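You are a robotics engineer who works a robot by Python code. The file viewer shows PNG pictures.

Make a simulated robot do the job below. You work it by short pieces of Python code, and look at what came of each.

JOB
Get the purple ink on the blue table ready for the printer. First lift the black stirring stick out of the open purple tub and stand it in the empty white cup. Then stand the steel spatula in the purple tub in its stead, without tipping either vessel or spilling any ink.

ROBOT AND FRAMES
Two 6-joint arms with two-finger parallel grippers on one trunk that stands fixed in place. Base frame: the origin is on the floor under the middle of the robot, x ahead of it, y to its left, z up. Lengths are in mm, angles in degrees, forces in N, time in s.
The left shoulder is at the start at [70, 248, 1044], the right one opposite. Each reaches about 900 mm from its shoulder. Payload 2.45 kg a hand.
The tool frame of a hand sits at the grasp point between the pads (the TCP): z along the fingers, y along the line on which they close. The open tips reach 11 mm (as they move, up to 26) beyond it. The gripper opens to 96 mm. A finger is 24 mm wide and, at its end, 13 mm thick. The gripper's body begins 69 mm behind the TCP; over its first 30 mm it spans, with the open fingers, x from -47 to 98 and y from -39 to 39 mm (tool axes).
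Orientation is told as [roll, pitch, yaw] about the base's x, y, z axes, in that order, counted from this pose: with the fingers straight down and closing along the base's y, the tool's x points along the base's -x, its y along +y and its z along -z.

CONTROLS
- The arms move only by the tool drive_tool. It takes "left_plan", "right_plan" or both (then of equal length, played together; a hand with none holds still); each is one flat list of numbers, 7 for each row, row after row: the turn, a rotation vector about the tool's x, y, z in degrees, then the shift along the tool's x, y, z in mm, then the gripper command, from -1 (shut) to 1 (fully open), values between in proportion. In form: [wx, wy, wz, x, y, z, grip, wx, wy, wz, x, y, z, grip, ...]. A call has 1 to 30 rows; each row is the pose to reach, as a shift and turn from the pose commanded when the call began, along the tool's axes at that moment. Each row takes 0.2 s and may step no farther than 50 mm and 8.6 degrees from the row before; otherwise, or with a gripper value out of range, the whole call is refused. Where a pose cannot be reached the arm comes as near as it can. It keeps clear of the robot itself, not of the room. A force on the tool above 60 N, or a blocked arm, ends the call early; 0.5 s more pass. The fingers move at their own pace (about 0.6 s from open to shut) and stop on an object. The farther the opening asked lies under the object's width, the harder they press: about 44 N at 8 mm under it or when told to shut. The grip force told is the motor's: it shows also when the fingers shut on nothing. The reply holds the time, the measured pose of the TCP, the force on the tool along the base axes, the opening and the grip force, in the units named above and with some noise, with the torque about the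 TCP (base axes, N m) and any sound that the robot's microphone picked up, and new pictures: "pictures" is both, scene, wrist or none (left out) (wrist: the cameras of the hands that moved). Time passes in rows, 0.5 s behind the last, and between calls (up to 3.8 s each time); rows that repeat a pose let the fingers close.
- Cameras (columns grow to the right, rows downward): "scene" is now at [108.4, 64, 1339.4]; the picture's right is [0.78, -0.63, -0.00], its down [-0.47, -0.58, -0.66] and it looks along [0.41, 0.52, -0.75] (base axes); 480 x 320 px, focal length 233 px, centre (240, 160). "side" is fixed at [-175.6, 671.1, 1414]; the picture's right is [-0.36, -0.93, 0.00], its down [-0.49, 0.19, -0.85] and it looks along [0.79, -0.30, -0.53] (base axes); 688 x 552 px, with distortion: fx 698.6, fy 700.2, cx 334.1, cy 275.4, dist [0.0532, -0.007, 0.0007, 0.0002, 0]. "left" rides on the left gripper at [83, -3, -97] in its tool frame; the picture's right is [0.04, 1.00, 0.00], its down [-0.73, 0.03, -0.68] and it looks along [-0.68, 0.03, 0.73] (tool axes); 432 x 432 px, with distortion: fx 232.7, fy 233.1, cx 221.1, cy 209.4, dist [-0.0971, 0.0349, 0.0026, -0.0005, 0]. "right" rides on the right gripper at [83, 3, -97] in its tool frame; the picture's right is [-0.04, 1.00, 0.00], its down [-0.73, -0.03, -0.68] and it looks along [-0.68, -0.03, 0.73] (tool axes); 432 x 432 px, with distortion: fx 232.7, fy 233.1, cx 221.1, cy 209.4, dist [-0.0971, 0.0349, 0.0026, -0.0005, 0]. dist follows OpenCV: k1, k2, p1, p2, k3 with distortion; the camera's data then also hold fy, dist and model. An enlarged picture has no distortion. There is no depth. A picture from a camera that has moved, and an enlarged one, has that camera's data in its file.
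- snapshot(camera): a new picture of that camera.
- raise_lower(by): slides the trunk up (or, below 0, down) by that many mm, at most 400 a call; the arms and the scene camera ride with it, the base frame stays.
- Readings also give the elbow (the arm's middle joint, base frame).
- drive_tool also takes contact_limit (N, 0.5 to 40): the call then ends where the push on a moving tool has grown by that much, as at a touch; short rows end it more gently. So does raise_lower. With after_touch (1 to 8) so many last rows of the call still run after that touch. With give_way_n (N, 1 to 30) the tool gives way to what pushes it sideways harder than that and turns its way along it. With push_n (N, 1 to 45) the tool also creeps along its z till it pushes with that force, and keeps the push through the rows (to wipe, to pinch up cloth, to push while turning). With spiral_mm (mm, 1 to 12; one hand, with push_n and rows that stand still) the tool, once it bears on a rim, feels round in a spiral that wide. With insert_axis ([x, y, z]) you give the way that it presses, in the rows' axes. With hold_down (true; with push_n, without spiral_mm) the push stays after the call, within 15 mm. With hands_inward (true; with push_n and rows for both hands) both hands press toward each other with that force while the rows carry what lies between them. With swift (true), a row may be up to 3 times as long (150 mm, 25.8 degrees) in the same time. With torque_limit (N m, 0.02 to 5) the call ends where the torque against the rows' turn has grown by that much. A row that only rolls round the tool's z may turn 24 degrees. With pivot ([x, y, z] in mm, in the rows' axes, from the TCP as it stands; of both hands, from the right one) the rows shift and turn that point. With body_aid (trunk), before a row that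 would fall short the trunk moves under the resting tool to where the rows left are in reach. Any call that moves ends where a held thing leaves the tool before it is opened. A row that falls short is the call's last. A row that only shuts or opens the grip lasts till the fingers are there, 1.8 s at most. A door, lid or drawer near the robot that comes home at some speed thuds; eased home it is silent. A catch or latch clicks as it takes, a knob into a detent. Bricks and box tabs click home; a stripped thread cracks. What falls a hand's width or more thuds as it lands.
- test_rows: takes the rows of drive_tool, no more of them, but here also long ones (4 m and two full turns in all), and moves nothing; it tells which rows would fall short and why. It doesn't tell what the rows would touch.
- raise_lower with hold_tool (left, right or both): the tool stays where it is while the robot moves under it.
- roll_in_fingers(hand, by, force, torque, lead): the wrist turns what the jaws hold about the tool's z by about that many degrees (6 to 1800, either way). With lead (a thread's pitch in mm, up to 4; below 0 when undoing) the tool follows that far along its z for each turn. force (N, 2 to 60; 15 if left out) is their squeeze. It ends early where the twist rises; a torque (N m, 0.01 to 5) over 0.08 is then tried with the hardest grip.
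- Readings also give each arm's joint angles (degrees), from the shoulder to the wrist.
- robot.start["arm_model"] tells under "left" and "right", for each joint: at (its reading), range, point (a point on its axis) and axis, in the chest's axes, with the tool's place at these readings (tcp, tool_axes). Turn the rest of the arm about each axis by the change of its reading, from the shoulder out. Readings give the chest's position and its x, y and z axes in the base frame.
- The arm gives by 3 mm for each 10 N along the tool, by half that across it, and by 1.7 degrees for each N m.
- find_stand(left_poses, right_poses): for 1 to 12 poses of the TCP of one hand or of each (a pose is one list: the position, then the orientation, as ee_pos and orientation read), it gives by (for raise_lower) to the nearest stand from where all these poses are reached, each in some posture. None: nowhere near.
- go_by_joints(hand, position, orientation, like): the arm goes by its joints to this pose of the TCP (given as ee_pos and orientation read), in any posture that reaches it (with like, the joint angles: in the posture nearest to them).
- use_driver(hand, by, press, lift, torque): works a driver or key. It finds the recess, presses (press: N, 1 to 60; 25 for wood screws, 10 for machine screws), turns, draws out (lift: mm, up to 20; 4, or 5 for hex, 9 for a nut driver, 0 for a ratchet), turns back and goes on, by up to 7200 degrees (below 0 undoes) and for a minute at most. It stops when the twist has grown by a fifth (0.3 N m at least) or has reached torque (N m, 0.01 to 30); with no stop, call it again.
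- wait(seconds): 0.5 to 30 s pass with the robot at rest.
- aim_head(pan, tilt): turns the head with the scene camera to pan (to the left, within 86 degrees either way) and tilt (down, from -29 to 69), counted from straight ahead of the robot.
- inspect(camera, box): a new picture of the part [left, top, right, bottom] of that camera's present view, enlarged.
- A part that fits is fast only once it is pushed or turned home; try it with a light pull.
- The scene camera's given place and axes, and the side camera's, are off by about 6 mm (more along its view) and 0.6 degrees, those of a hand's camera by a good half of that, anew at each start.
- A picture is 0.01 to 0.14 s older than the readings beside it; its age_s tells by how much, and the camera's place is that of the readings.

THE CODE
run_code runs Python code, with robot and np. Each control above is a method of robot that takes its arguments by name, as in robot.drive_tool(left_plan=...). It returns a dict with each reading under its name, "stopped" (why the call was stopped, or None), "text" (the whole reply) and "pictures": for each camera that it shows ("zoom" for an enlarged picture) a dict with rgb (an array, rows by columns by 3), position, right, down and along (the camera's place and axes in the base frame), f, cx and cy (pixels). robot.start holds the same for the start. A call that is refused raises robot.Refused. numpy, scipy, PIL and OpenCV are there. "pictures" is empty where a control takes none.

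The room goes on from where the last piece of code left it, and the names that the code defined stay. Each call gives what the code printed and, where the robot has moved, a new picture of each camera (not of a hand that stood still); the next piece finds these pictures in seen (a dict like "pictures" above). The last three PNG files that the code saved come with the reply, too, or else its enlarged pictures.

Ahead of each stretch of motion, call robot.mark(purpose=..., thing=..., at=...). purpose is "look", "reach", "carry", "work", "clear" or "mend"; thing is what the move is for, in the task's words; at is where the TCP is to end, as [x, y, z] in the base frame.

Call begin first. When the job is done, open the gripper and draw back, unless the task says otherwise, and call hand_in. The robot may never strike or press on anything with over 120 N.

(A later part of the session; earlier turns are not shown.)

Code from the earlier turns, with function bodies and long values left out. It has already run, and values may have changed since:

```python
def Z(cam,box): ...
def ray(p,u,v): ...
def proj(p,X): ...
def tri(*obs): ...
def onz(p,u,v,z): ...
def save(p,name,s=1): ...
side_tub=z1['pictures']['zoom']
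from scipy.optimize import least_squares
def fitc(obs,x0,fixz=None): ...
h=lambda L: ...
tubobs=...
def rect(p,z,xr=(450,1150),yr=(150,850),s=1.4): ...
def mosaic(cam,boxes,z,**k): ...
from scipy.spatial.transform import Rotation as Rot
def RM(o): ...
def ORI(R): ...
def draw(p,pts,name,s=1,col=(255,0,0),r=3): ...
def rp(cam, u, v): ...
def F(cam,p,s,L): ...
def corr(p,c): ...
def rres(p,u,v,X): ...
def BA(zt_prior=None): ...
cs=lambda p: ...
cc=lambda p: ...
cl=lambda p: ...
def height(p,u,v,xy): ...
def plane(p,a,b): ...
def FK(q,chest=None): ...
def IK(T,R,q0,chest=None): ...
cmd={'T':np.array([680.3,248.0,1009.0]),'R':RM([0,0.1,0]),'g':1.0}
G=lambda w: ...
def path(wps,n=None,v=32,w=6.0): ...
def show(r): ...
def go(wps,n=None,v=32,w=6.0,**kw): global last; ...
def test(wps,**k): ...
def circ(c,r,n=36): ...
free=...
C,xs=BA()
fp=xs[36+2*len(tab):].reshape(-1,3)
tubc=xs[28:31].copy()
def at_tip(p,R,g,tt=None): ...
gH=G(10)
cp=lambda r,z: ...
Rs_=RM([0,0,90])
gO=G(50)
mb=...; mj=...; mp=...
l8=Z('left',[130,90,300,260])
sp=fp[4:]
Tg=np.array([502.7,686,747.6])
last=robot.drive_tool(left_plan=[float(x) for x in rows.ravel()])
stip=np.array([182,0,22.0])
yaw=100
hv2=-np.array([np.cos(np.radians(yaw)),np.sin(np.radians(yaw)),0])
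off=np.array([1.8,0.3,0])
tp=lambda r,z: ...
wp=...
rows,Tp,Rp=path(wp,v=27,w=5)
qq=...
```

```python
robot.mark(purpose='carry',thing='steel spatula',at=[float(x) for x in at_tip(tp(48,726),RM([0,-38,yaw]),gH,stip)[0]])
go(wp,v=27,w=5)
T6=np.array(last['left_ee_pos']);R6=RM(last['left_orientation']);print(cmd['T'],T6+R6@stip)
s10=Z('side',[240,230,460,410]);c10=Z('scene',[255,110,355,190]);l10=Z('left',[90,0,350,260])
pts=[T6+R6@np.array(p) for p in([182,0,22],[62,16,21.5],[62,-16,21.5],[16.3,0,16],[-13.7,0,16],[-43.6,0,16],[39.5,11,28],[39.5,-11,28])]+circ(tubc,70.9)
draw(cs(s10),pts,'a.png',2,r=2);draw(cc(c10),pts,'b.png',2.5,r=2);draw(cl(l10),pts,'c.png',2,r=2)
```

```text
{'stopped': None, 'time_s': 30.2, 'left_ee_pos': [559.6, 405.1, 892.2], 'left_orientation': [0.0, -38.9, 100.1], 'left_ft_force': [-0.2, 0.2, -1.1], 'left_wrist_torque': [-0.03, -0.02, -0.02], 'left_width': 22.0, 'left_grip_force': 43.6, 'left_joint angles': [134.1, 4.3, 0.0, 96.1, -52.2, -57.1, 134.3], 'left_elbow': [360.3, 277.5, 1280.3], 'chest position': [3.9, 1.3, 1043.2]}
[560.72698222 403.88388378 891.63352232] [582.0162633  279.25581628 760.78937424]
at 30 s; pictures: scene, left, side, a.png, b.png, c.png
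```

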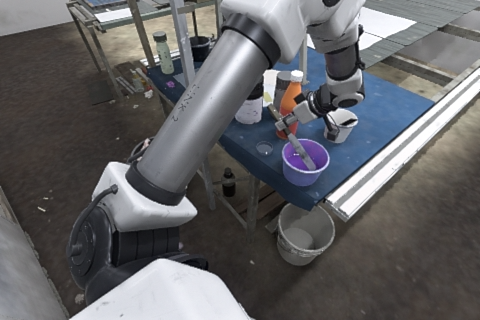

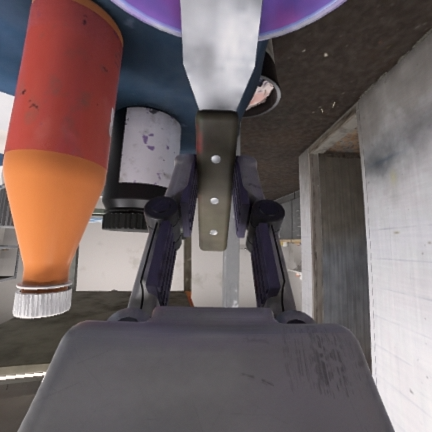

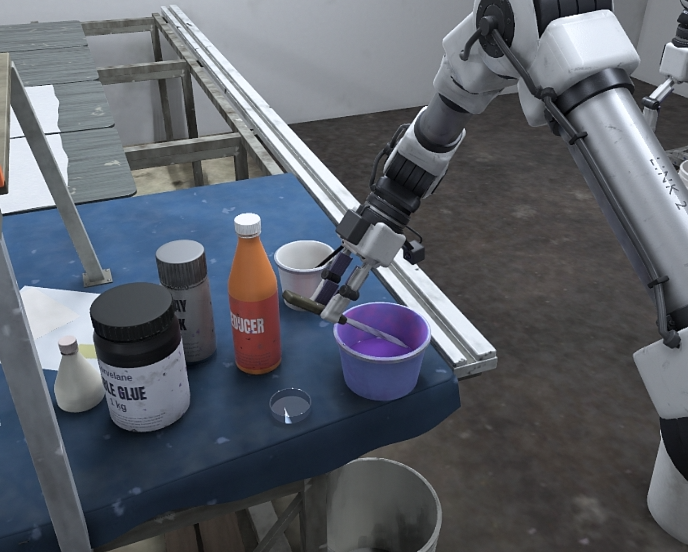

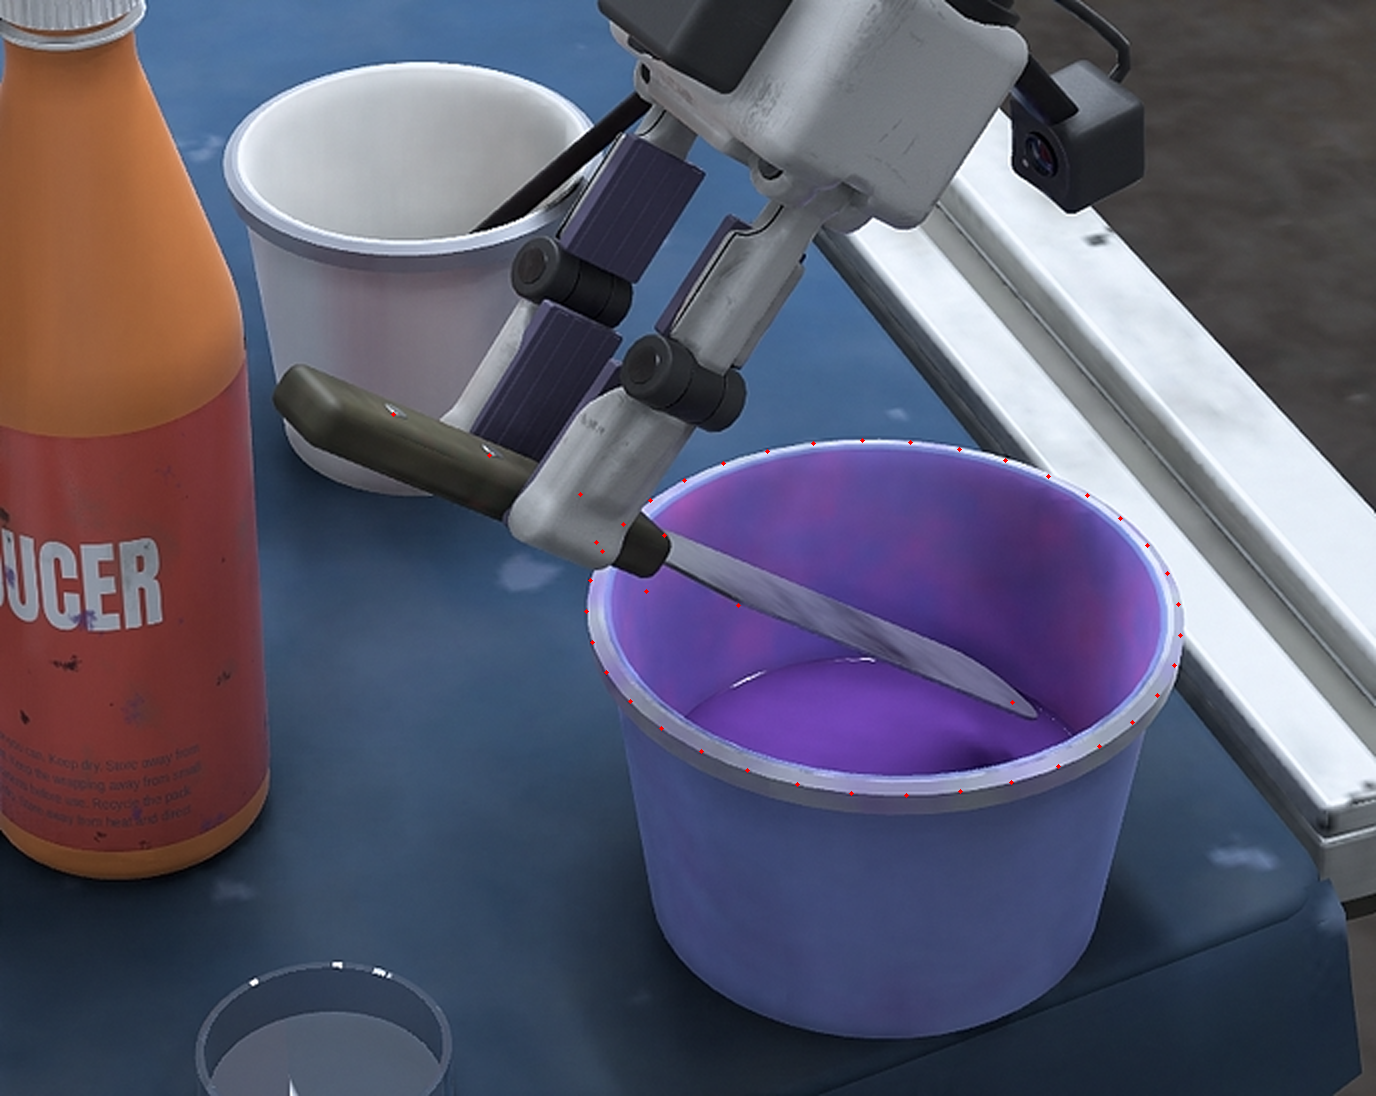

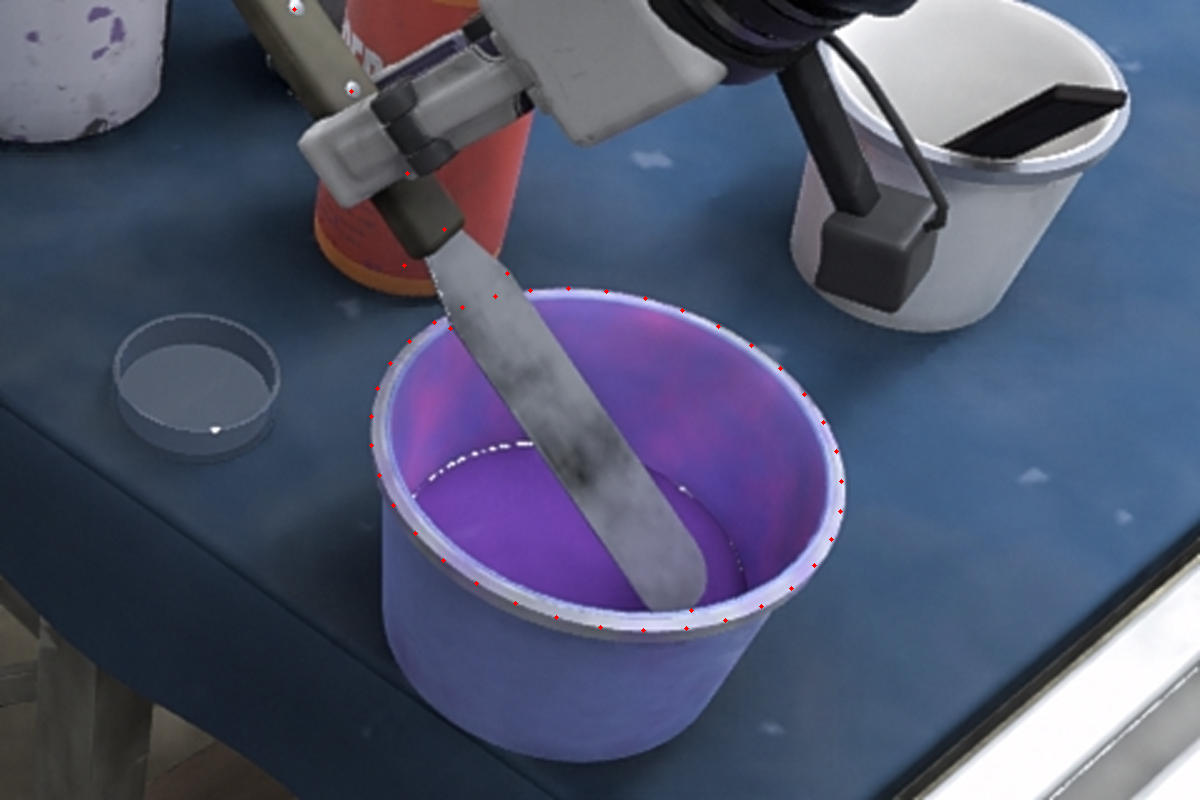

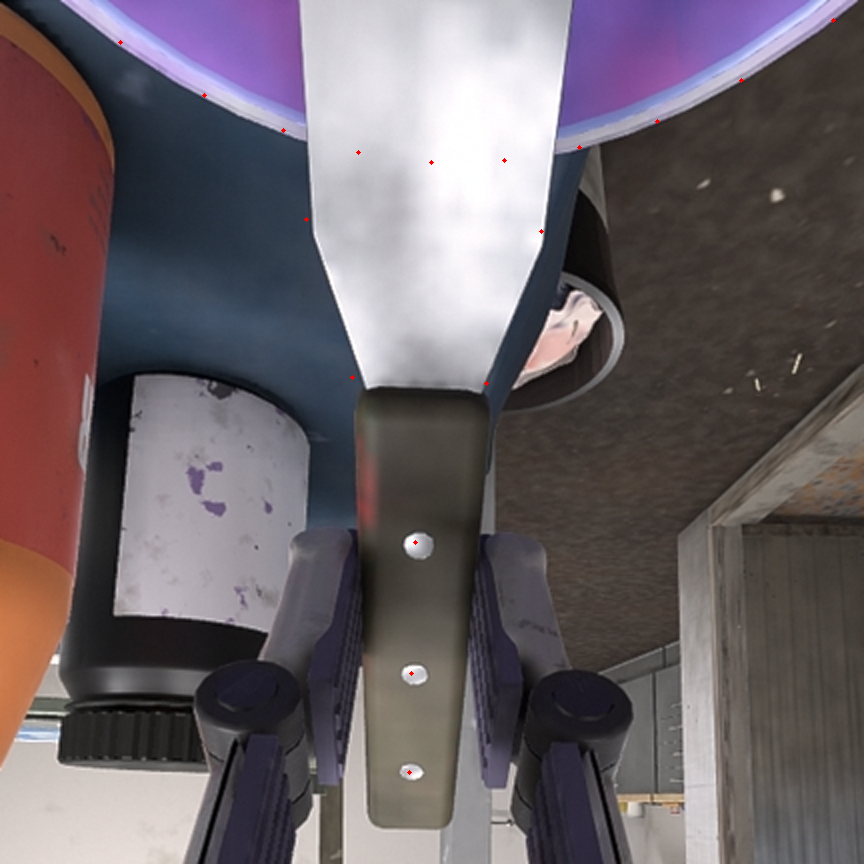

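```python
go([at_tip(tp(49.5,725.0),RM([0,-38,yaw]),gH,stip)],n=11,contact_limit=2.5)
T6=np.array(last['left_ee_pos']);R6=RM(last['left_orientation']);t=T6+R6@stip;print(cmd['T'],t,np.hypot(*(t[:2]-tubc[:2])),T6+R6@[39.5,0,27.5])
s10=Z('side',[270,270,450,410]);c10=Z('scene',[265,115,345,190]);l10=Z('left',[90,0,350,260])
pts=circ(tubc,70.9)
draw(cs(s10),pts,'a.png',1.5,r=2);draw(cc(c10),pts,'b.png',2,r=2);draw(cl(l10),pts,'c.png',1.5,r=2)
```

```text
{'stopped': None, 'time_s': 32.9, 'left_ee_pos': [559.6, 399.5, 855.1], 'left_orientation': [-0.1, -37.8, 100.3], 'left_ft_force': [0.2, 0.0, -1.2], 'left_wrist_torque': [0.0, -0.01, 0.0], 'left_width': 22.0, 'left_grip_force': 43.8, 'left_joint angles': [129.9, 4.1, 0.0, 95.9, -53.1, -53.7, 137.5], 'left_elbow': [376.8, 273.7, 1264.1], 'chest position': [3.9, 1.1, 1043.2]}
[561.46014422 399.72591546 854.38662509] [582.94004797 271.28275869 726.16753244] 49.87004271561086 [562.21414427 385.38372689 809.16094164]
at 33 s; pictures: scene, left, side, a.png, b.png, c.png
```

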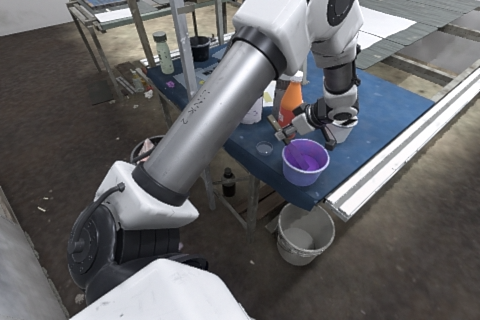

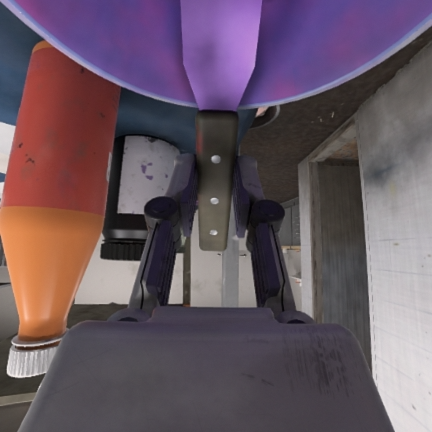

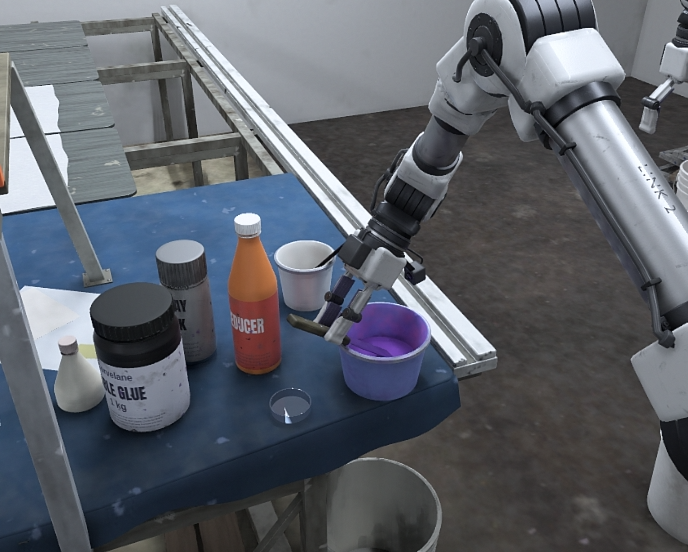

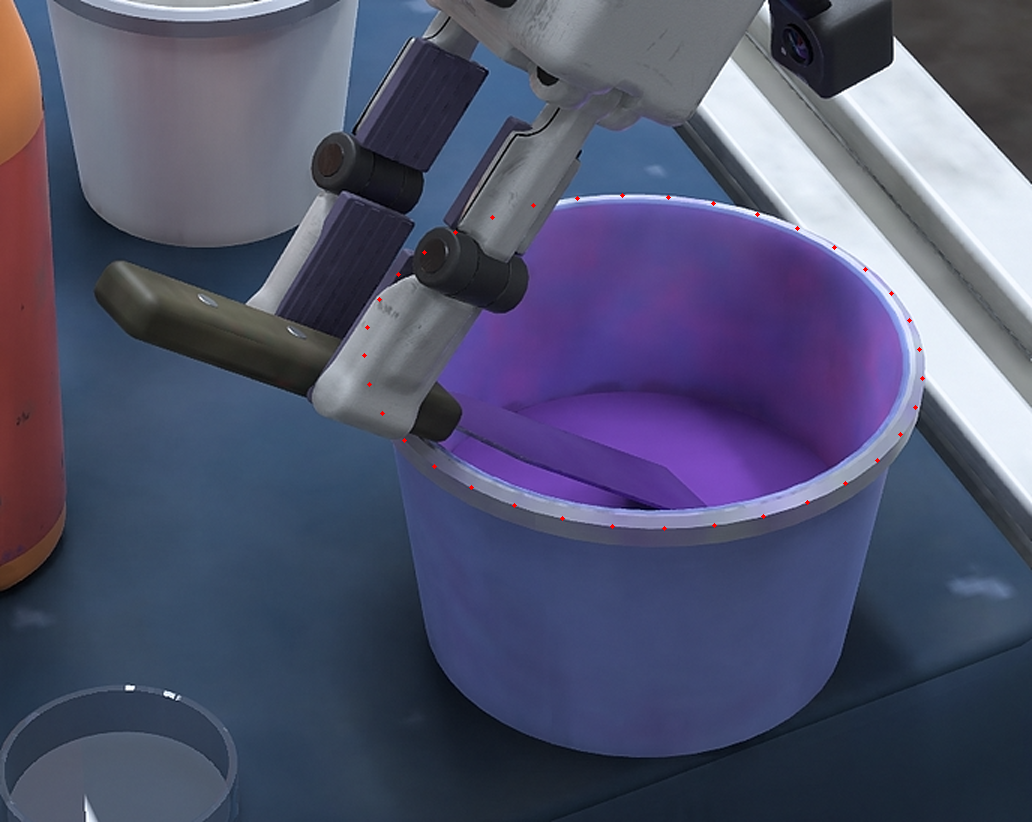

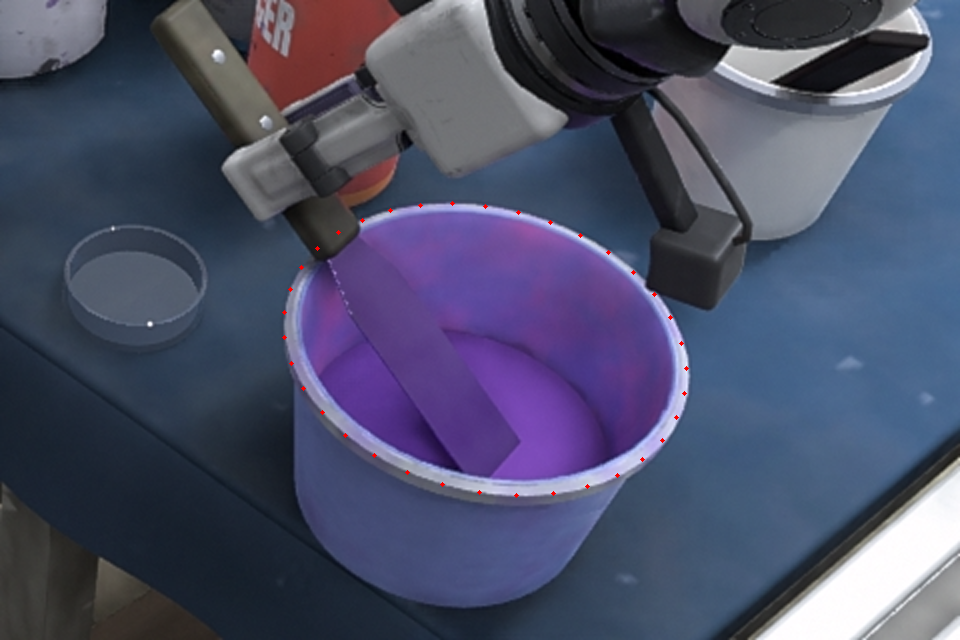

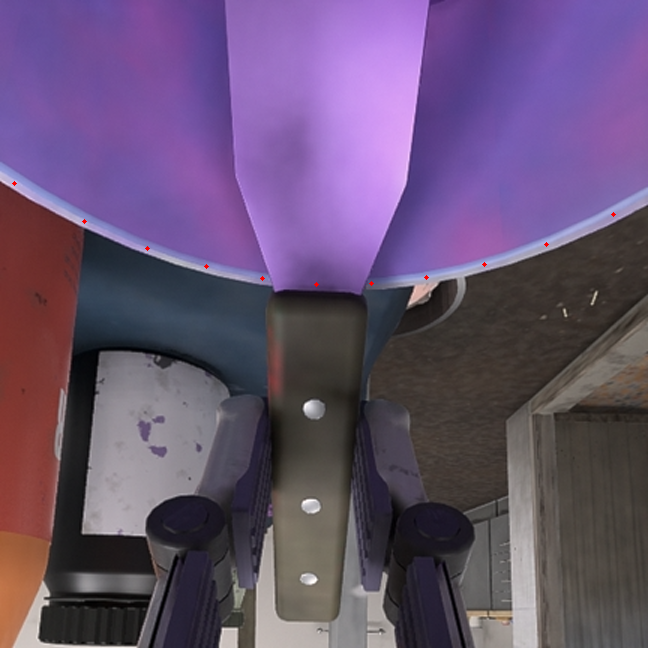

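```python
Tend=np.array([545,325,1010.])
robot.mark(purpose='clear',thing='steel spatula',at=[float(x) for x in Tend])
rows=np.vstack([np.r_[np.zeros(6),G(27)],np.r_[np.zeros(6),G(44)]])
last=robot.drive_tool(left_plan=[float(x) for x in rows.ravel()]);show(last);cmd['g']=G(44)
s11=Z('side',[270,270,450,410]);c11=Z('scene',[265,115,345,190])
draw(cs(s11),pts,'a.png',1.5,r=2);draw(cc(c11),pts,'b.png',2,r=2)
```

```text
{'stopped': None, 'time_s': 33.9, 'left_ee_pos': [560.6, 400.5, 854.0], 'left_orientation': [0.1, -37.8, 100.3], 'left_ft_force': [0.8, 0.1, -0.7], 'left_wrist_torque': [-0.01, 0.0, 0.0], 'left_width': 44.0, 'left_grip_force': 0.0, 'left_joint angles': [129.9, 4.1, 0.0, 95.6, -52.9, -53.9, 137.1], 'left_elbow': [379.5, 274.8, 1260.4], 'chest position': [3.9, 1.1, 1043.2]}
at 34 s; pictures: scene, left, side, a.png, b.png
```

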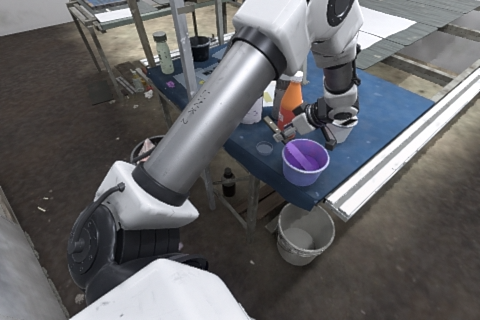

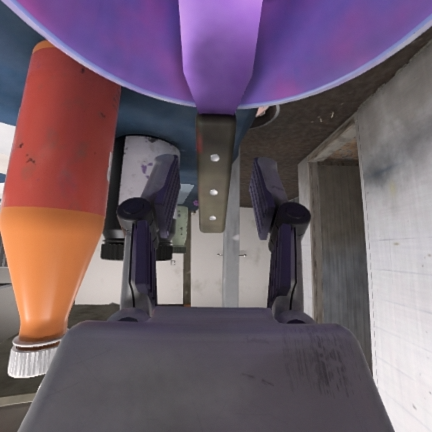

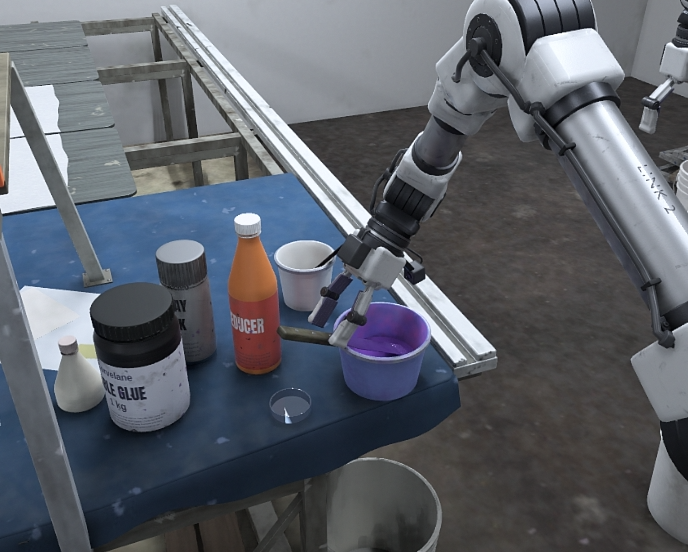

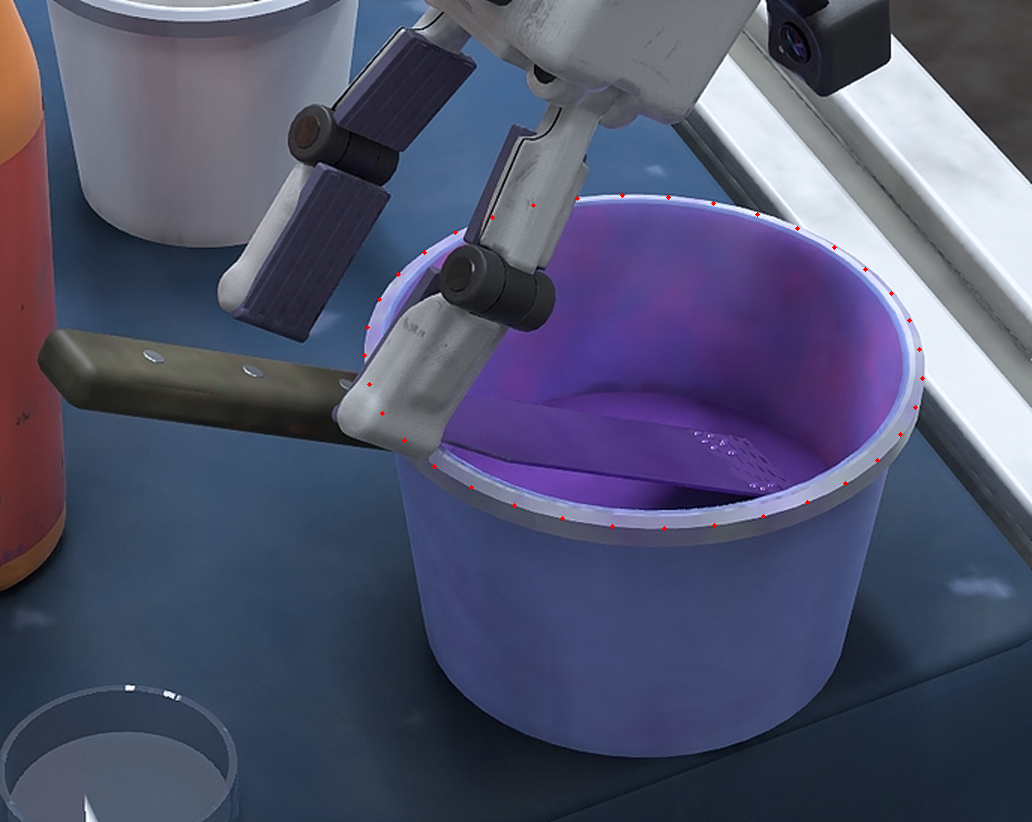

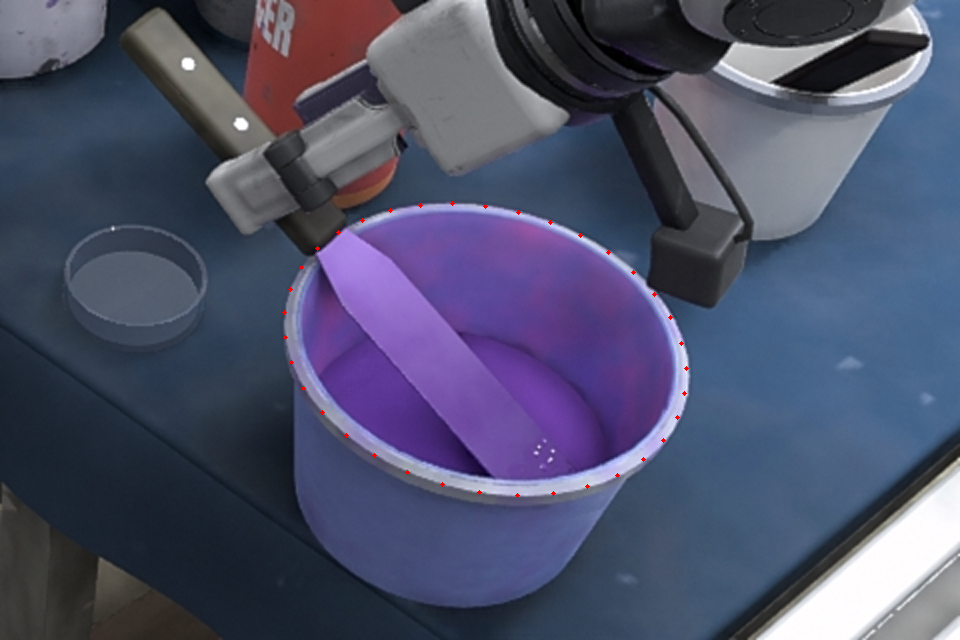

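```python
s12=Z('side',[240,270,450,440]);c12=Z('scene',[250,115,345,190]);r_=robot.inspect(camera='left',box=[90,0,350,260]);l12=r_['pictures']['zoom'];print(r_['text'])
draw(cs(s12),pts,'a.png',1.5,r=2);draw(cc(c12),pts,'b.png',2,r=2);draw(cl(l12),pts,'c.png',2,r=2)
print(tri((cs(s11),153/1.5,356/1.5),(cc(c11),188/2,63/2)),tri((cs(s11),253/1.5,371/1.5),(cc(c11),241/2,124/2)))
```

```text
1.54 times; it has an f, cx and cy of its own
(array([551.8, 457.1, 857.4]), [0.2, 0.2]) (array([556. , 431.1, 843.1]), [0.2, 0.2])
at 35 s; pictures: a.png, b.png, c.png
```

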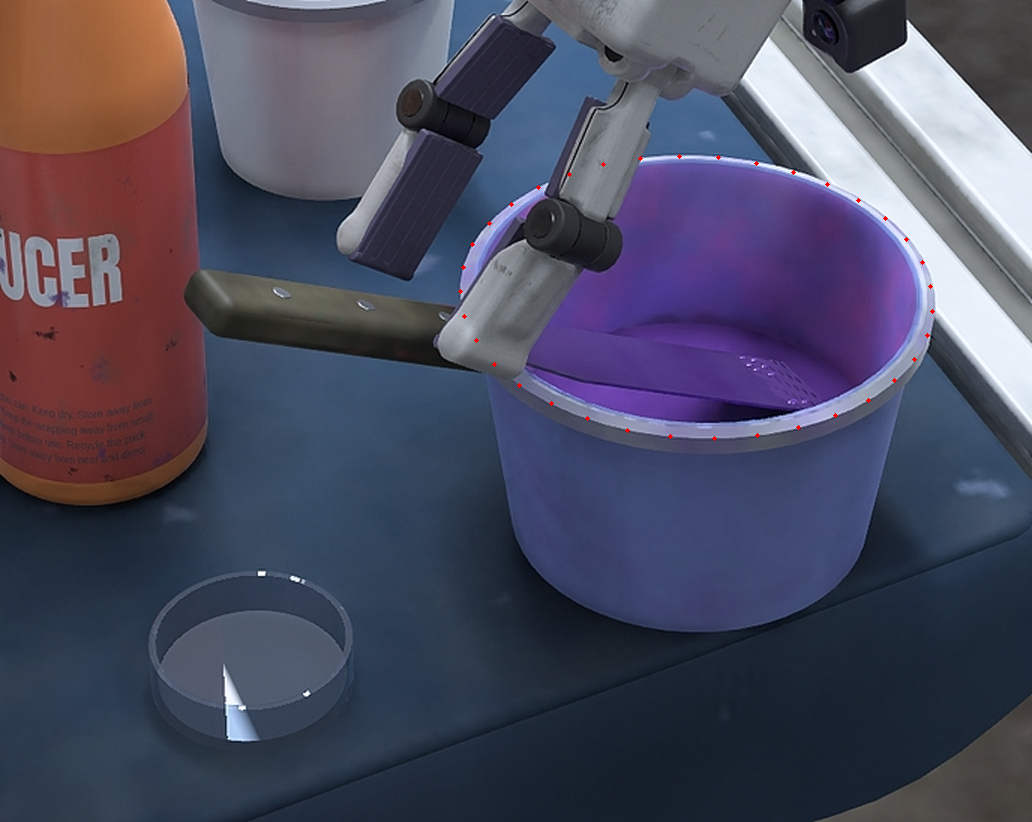

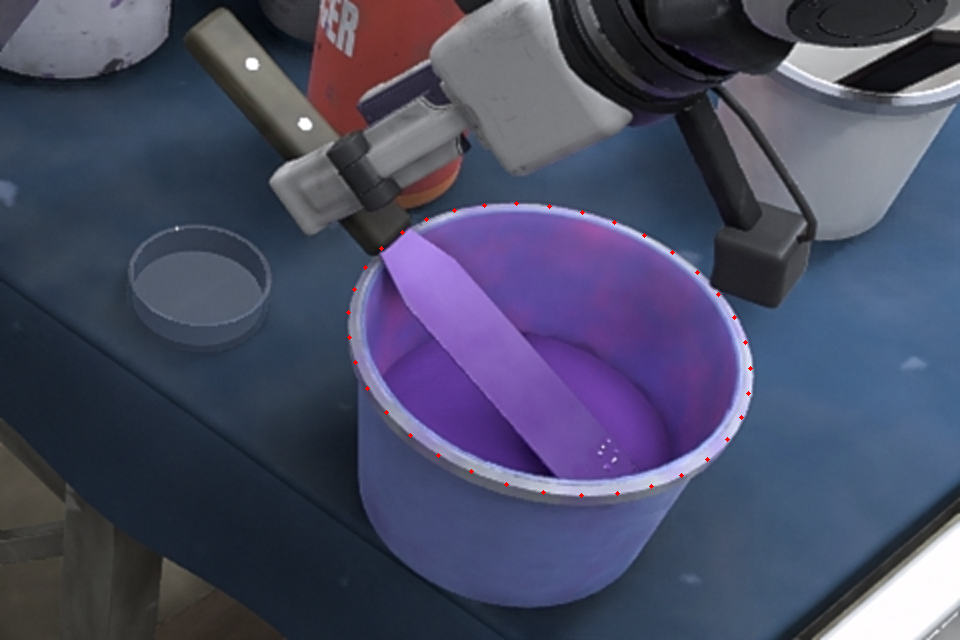

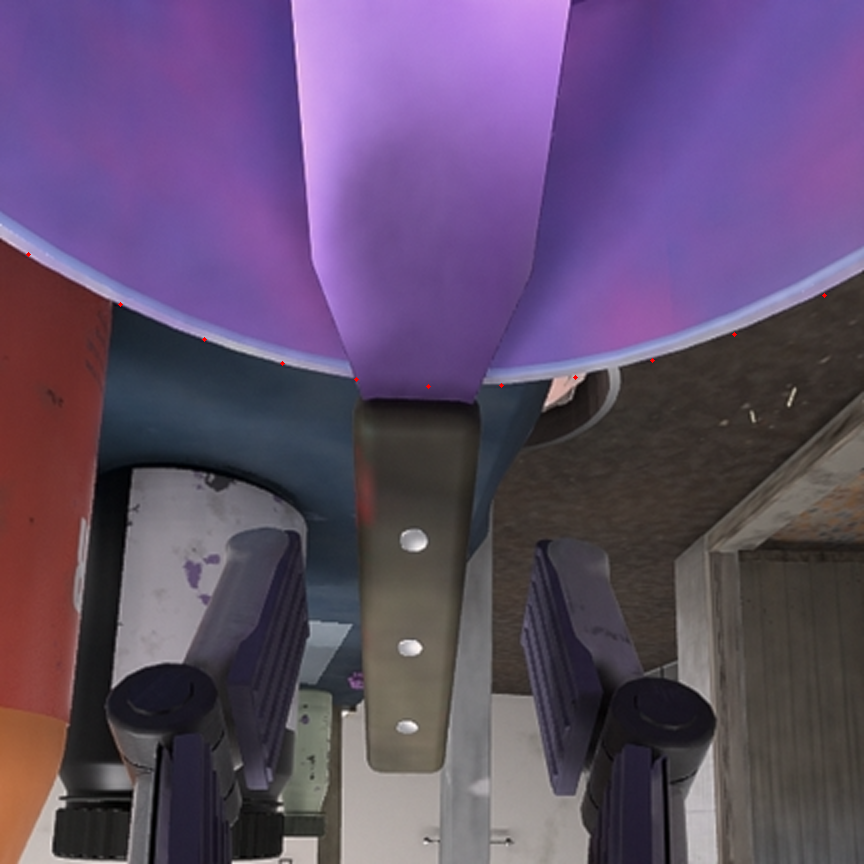

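```python
s13=Z('side',[272,300,386,392]);s14=Z('side',[325,298,439,390]);c13=Z('scene',[258,108,338,161]);c14=Z('scene',[268,130,348,183])
save(s13,'a.png',2);save(c13,'b.png',3);save(c14,'c.png',3)
```

```text
at 35 s; pictures: a.png, b.png, c.png
```

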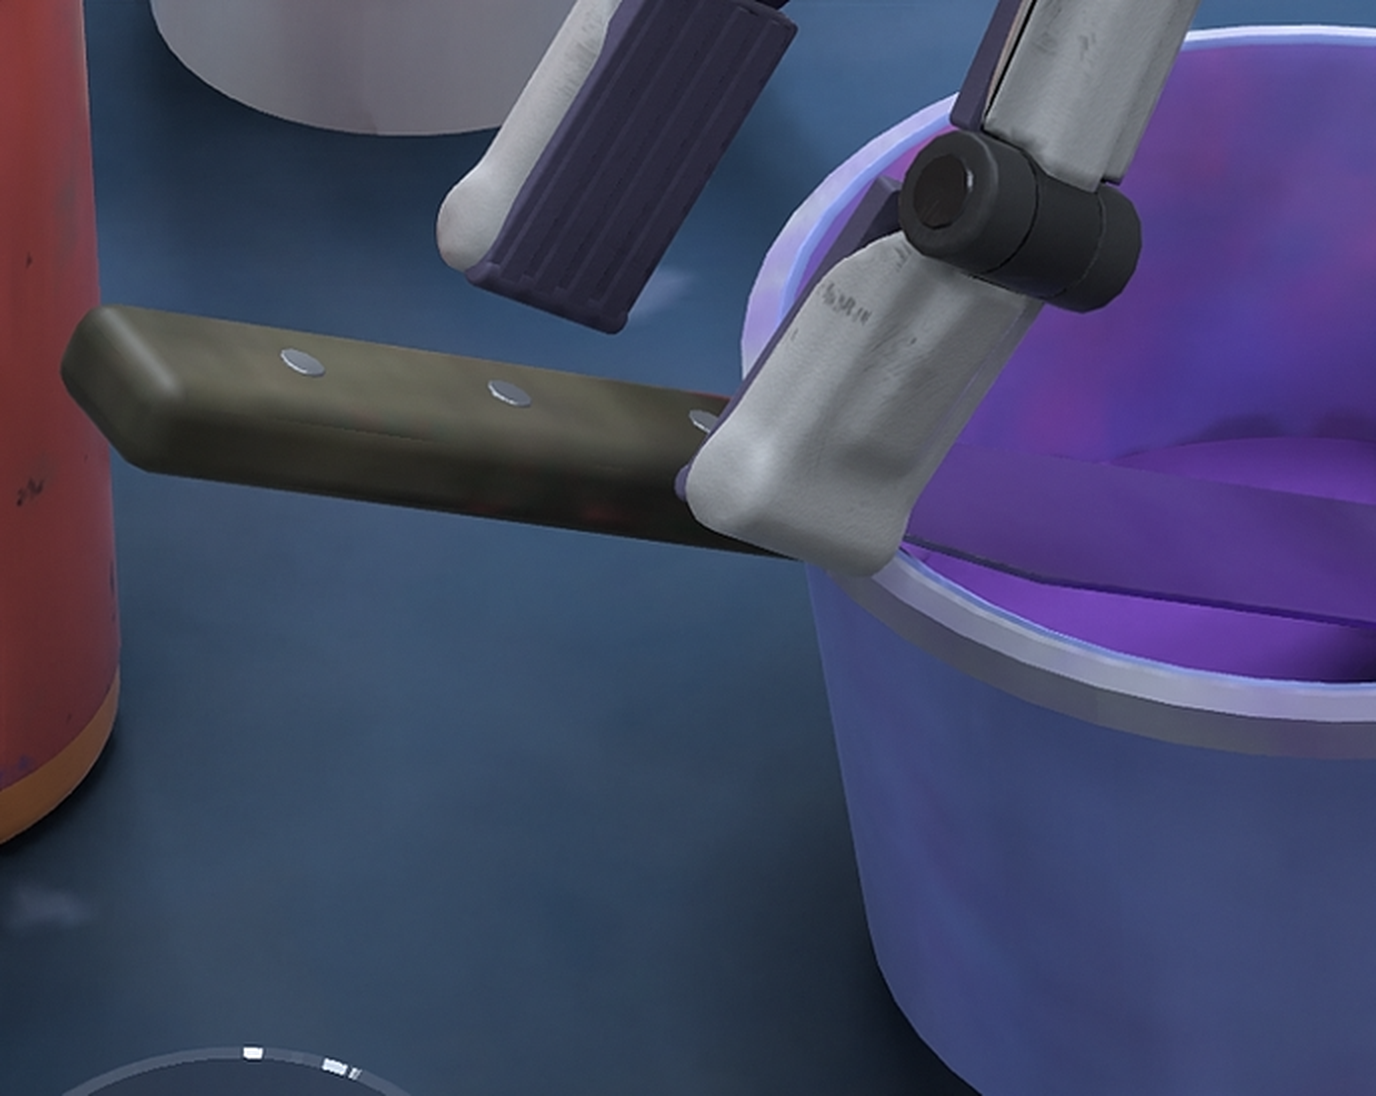

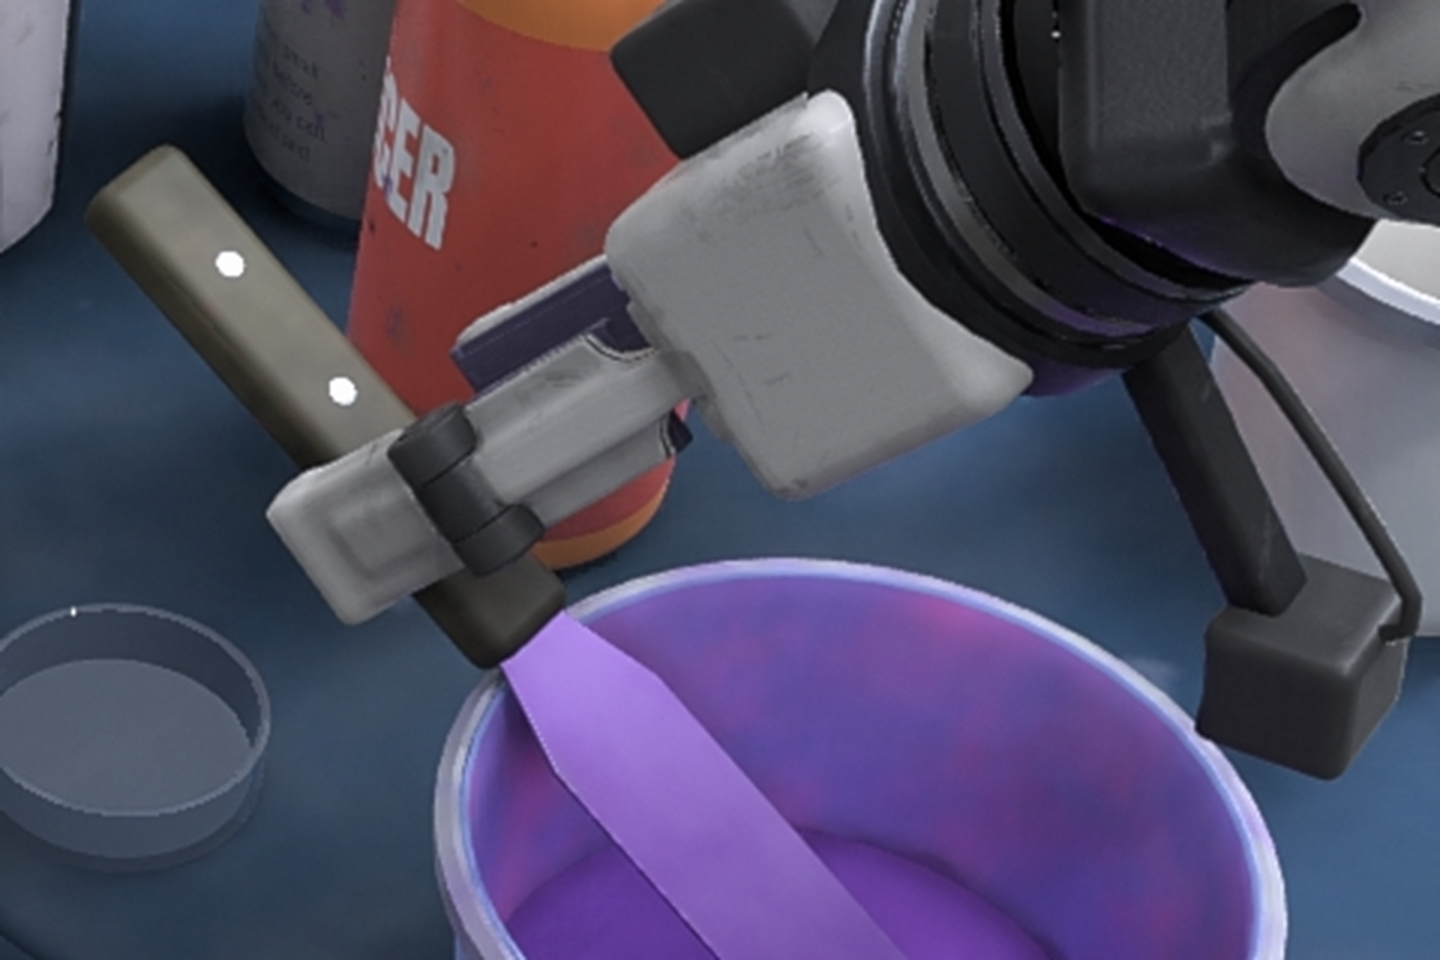

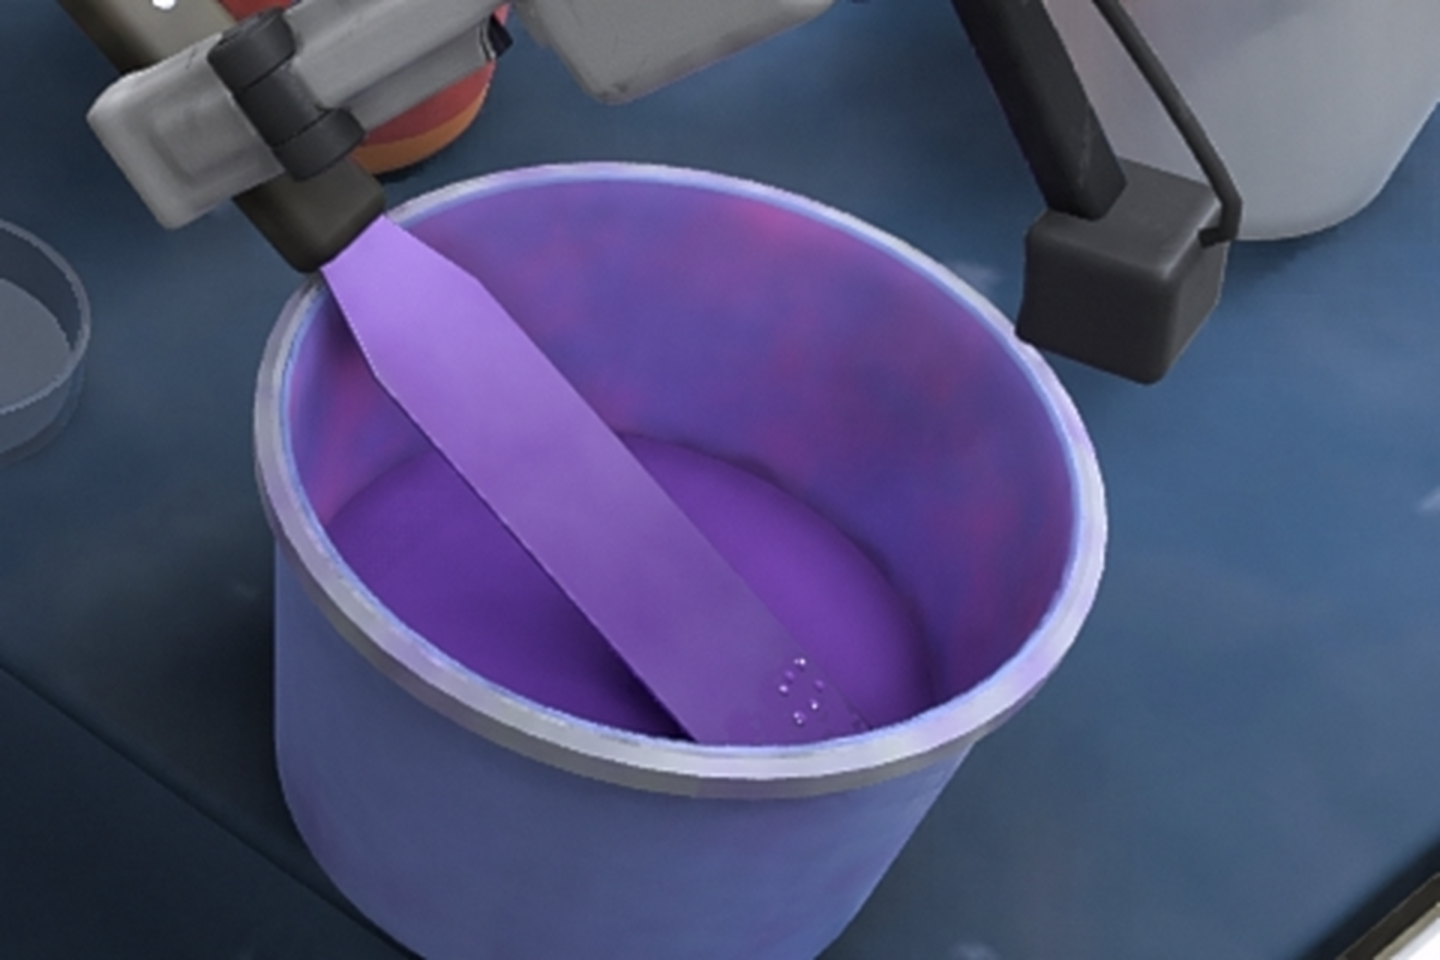

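```python
# spatula frame: x from tip to butt, y across (toward the robot side = +), z up normal
M={'r1':[165.8,0,6.2],'r2':[195.7,0,6.2],'r3':[225.6,0,6.2],'sn':[120,16,.5],'sf':[120,-16,.5],'nn':[143,10,.5],'nf':[143,-10,.5]}
def SR(x): return Rot.from_euler('xyz',[x[3],-x[4],x[5]],degrees=True).as_matrix()
def fitsp(obs):
    def f(x): return np.concatenate([rres(p,u,v,x[:3]+SR(x)@M[k]) for k,p,u,v in obs])
    s=least_squares(f,[583,270,730,0,33,100]);x=s.x
    rad=lambda X:(round(float((X[:2]-tubc[:2])@hv2[:2]),1),round(float(np.cross(hv2,X-tubc)[2]),1),round(float(X[2]),1))
    print(x.round(1),'res',np.abs(s.fun).max().round(1),'tip',rad(x[:3]),'handle front low',rad(x[:3]+SR(x)@[143,0,-6]),'neck',rad(x[:3]+SR(x)@[140,0,0]))
    return x
O=lambda p,s,**k:[(n,p,u/s,v/s) for n,(u,v) in k.items()]
xa=fitsp(O(cs(s13),2,r3=(303,362),r2=(510,393),sn=(1045,578))+O(cc(c13),3,r3=(230,264),r2=(342,391),sn=(556,768),sf=(654,673),nn=(504,661),nf=(565,610))+O(cl(l12),2,r1=(413,540),r2=(410,648),r3=(407,727),sf=(312,258),sn=(531,270),nf=(362,398),nn=(474,402)))
xb=fitsp(O(cs(s10),1.5,r3=(207,298),r2=(298,331),sn=(530,461))+O(cc(c10),2,r3=(218,56),r2=(265,122),sn=(353,319),sf=(399,268),nn=(328,260),nf=(358,233))+O(cl(l10),1.5,r1=(314,409),r2=(311,506),r3=(309,579),sf=(235,175),sn=(407,182),nf=(274,291),nn=(361,293)))
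print('tub now',fitc([(cc(c14),[(a/3,b/3) for a,b in[(254,425),(285,305),(450,183),(600,162),(780,186),(940,266),(1070,405),(1107,530),(1060,665),(920,760),(760,778),(560,741),(400,653),(290,540)]]),(cs(side_tub),tubobs[0][1])],[570,320,807,70]))
print('hand cam rim',fitc([(cl(l12),h([(5,242),(120,305),(205,340),(300,367),(500,385),(600,373),(730,332),(860,268)]))],[570,320,807,70],fixz=806.8))
```

```text
[585.3 264.9 743.3   0.6  28.7 100. ] res 1.9 tip (56.6, 1.9, 743.3) handle front low (-71.7, 1.9, 806.8) neck (-66.2, 1.9, 810.6)
[582.1 269.3 729.   -2.1  37.1  99.9] res 1.9 tip (51.7, -0.5, 729.0) handle front low (-66.0, -0.1, 810.5) neck (-59.9, -0.3, 813.5)
tub now (array([575. , 320.1, 805.9,  71.1]), np.float64(1.4))
hand cam rim (array([574.1, 321.9, 807. ,  69.4]), np.float64(0.6))
at 35 s; pictures: none, as the robot has not moved
```

```python
# vision-to-command offset from the pose held before
Rb=SR(xb); held=xb[:3]+Rb@[182,0,0]; cm=cmd['T']+cmd['R']@[0,0,22]; voff=cm-held; print('voff',voff)
Rn=RM([0,-29,100]); hp=xa[:3]+SR(xa)@[184,0,0]+voff
Tn=hp-Rn@[0,0,18]; print(Tn,cmd['T'])
assert np.linalg.norm(Tn-cmd['T'])<25 and np.linalg.norm(voff)<4
robot.mark(purpose='mend',thing='steel spatula',at=[float(x) for x in Tn])
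rows,Tp,Rp=path([(Tn,Rn,G(36))],n=4)
rows=np.vstack([rows]+[np.r_[rows[-1,:6],G(w)] for w in (28,10)])
last=robot.drive_tool(left_plan=[float(x) for x in rows.ravel()]);show(last)
cmd.update(T=Tn,R=Rn,g=G(10))
s15=Z('side',[270,270,450,410]);c15=Z('scene',[255,110,345,185]);l15=Z('left',[90,0,350,260])
draw(cs(s15),pts,'a.png',2,r=2);draw(cc(c15),pts,'b.png',3,r=2);draw(cl(l15),pts,'c.png',2,r=2)
```

```text
voff [ 1.96269174  0.81654633 -1.77042306]
[560.83510356 415.99705739 845.76427718] [561.46014422 399.72591546 854.38662509]
{'stopped': None, 'time_s': 36.7, 'left_ee_pos': [560.0, 416.9, 845.2], 'left_orientation': [0.3, -29.0, 100.1], 'left_ft_force': [-0.6, 1.4, 0.5], 'left_wrist_torque': [0.03, 0.05, -0.01], 'left_width': 22.0, 'left_grip_force': 44.0, 'left_joint angles': [131.4, 10.7, 0.0, 96.1, -51.0, -49.2, 131.5], 'left_elbow': [367.2, 319.4, 1264.7], 'chest position': [3.7, 1.5, 1043.2]}
at 37 s; pictures: scene, left, side, a.png, b.png, c.png
```

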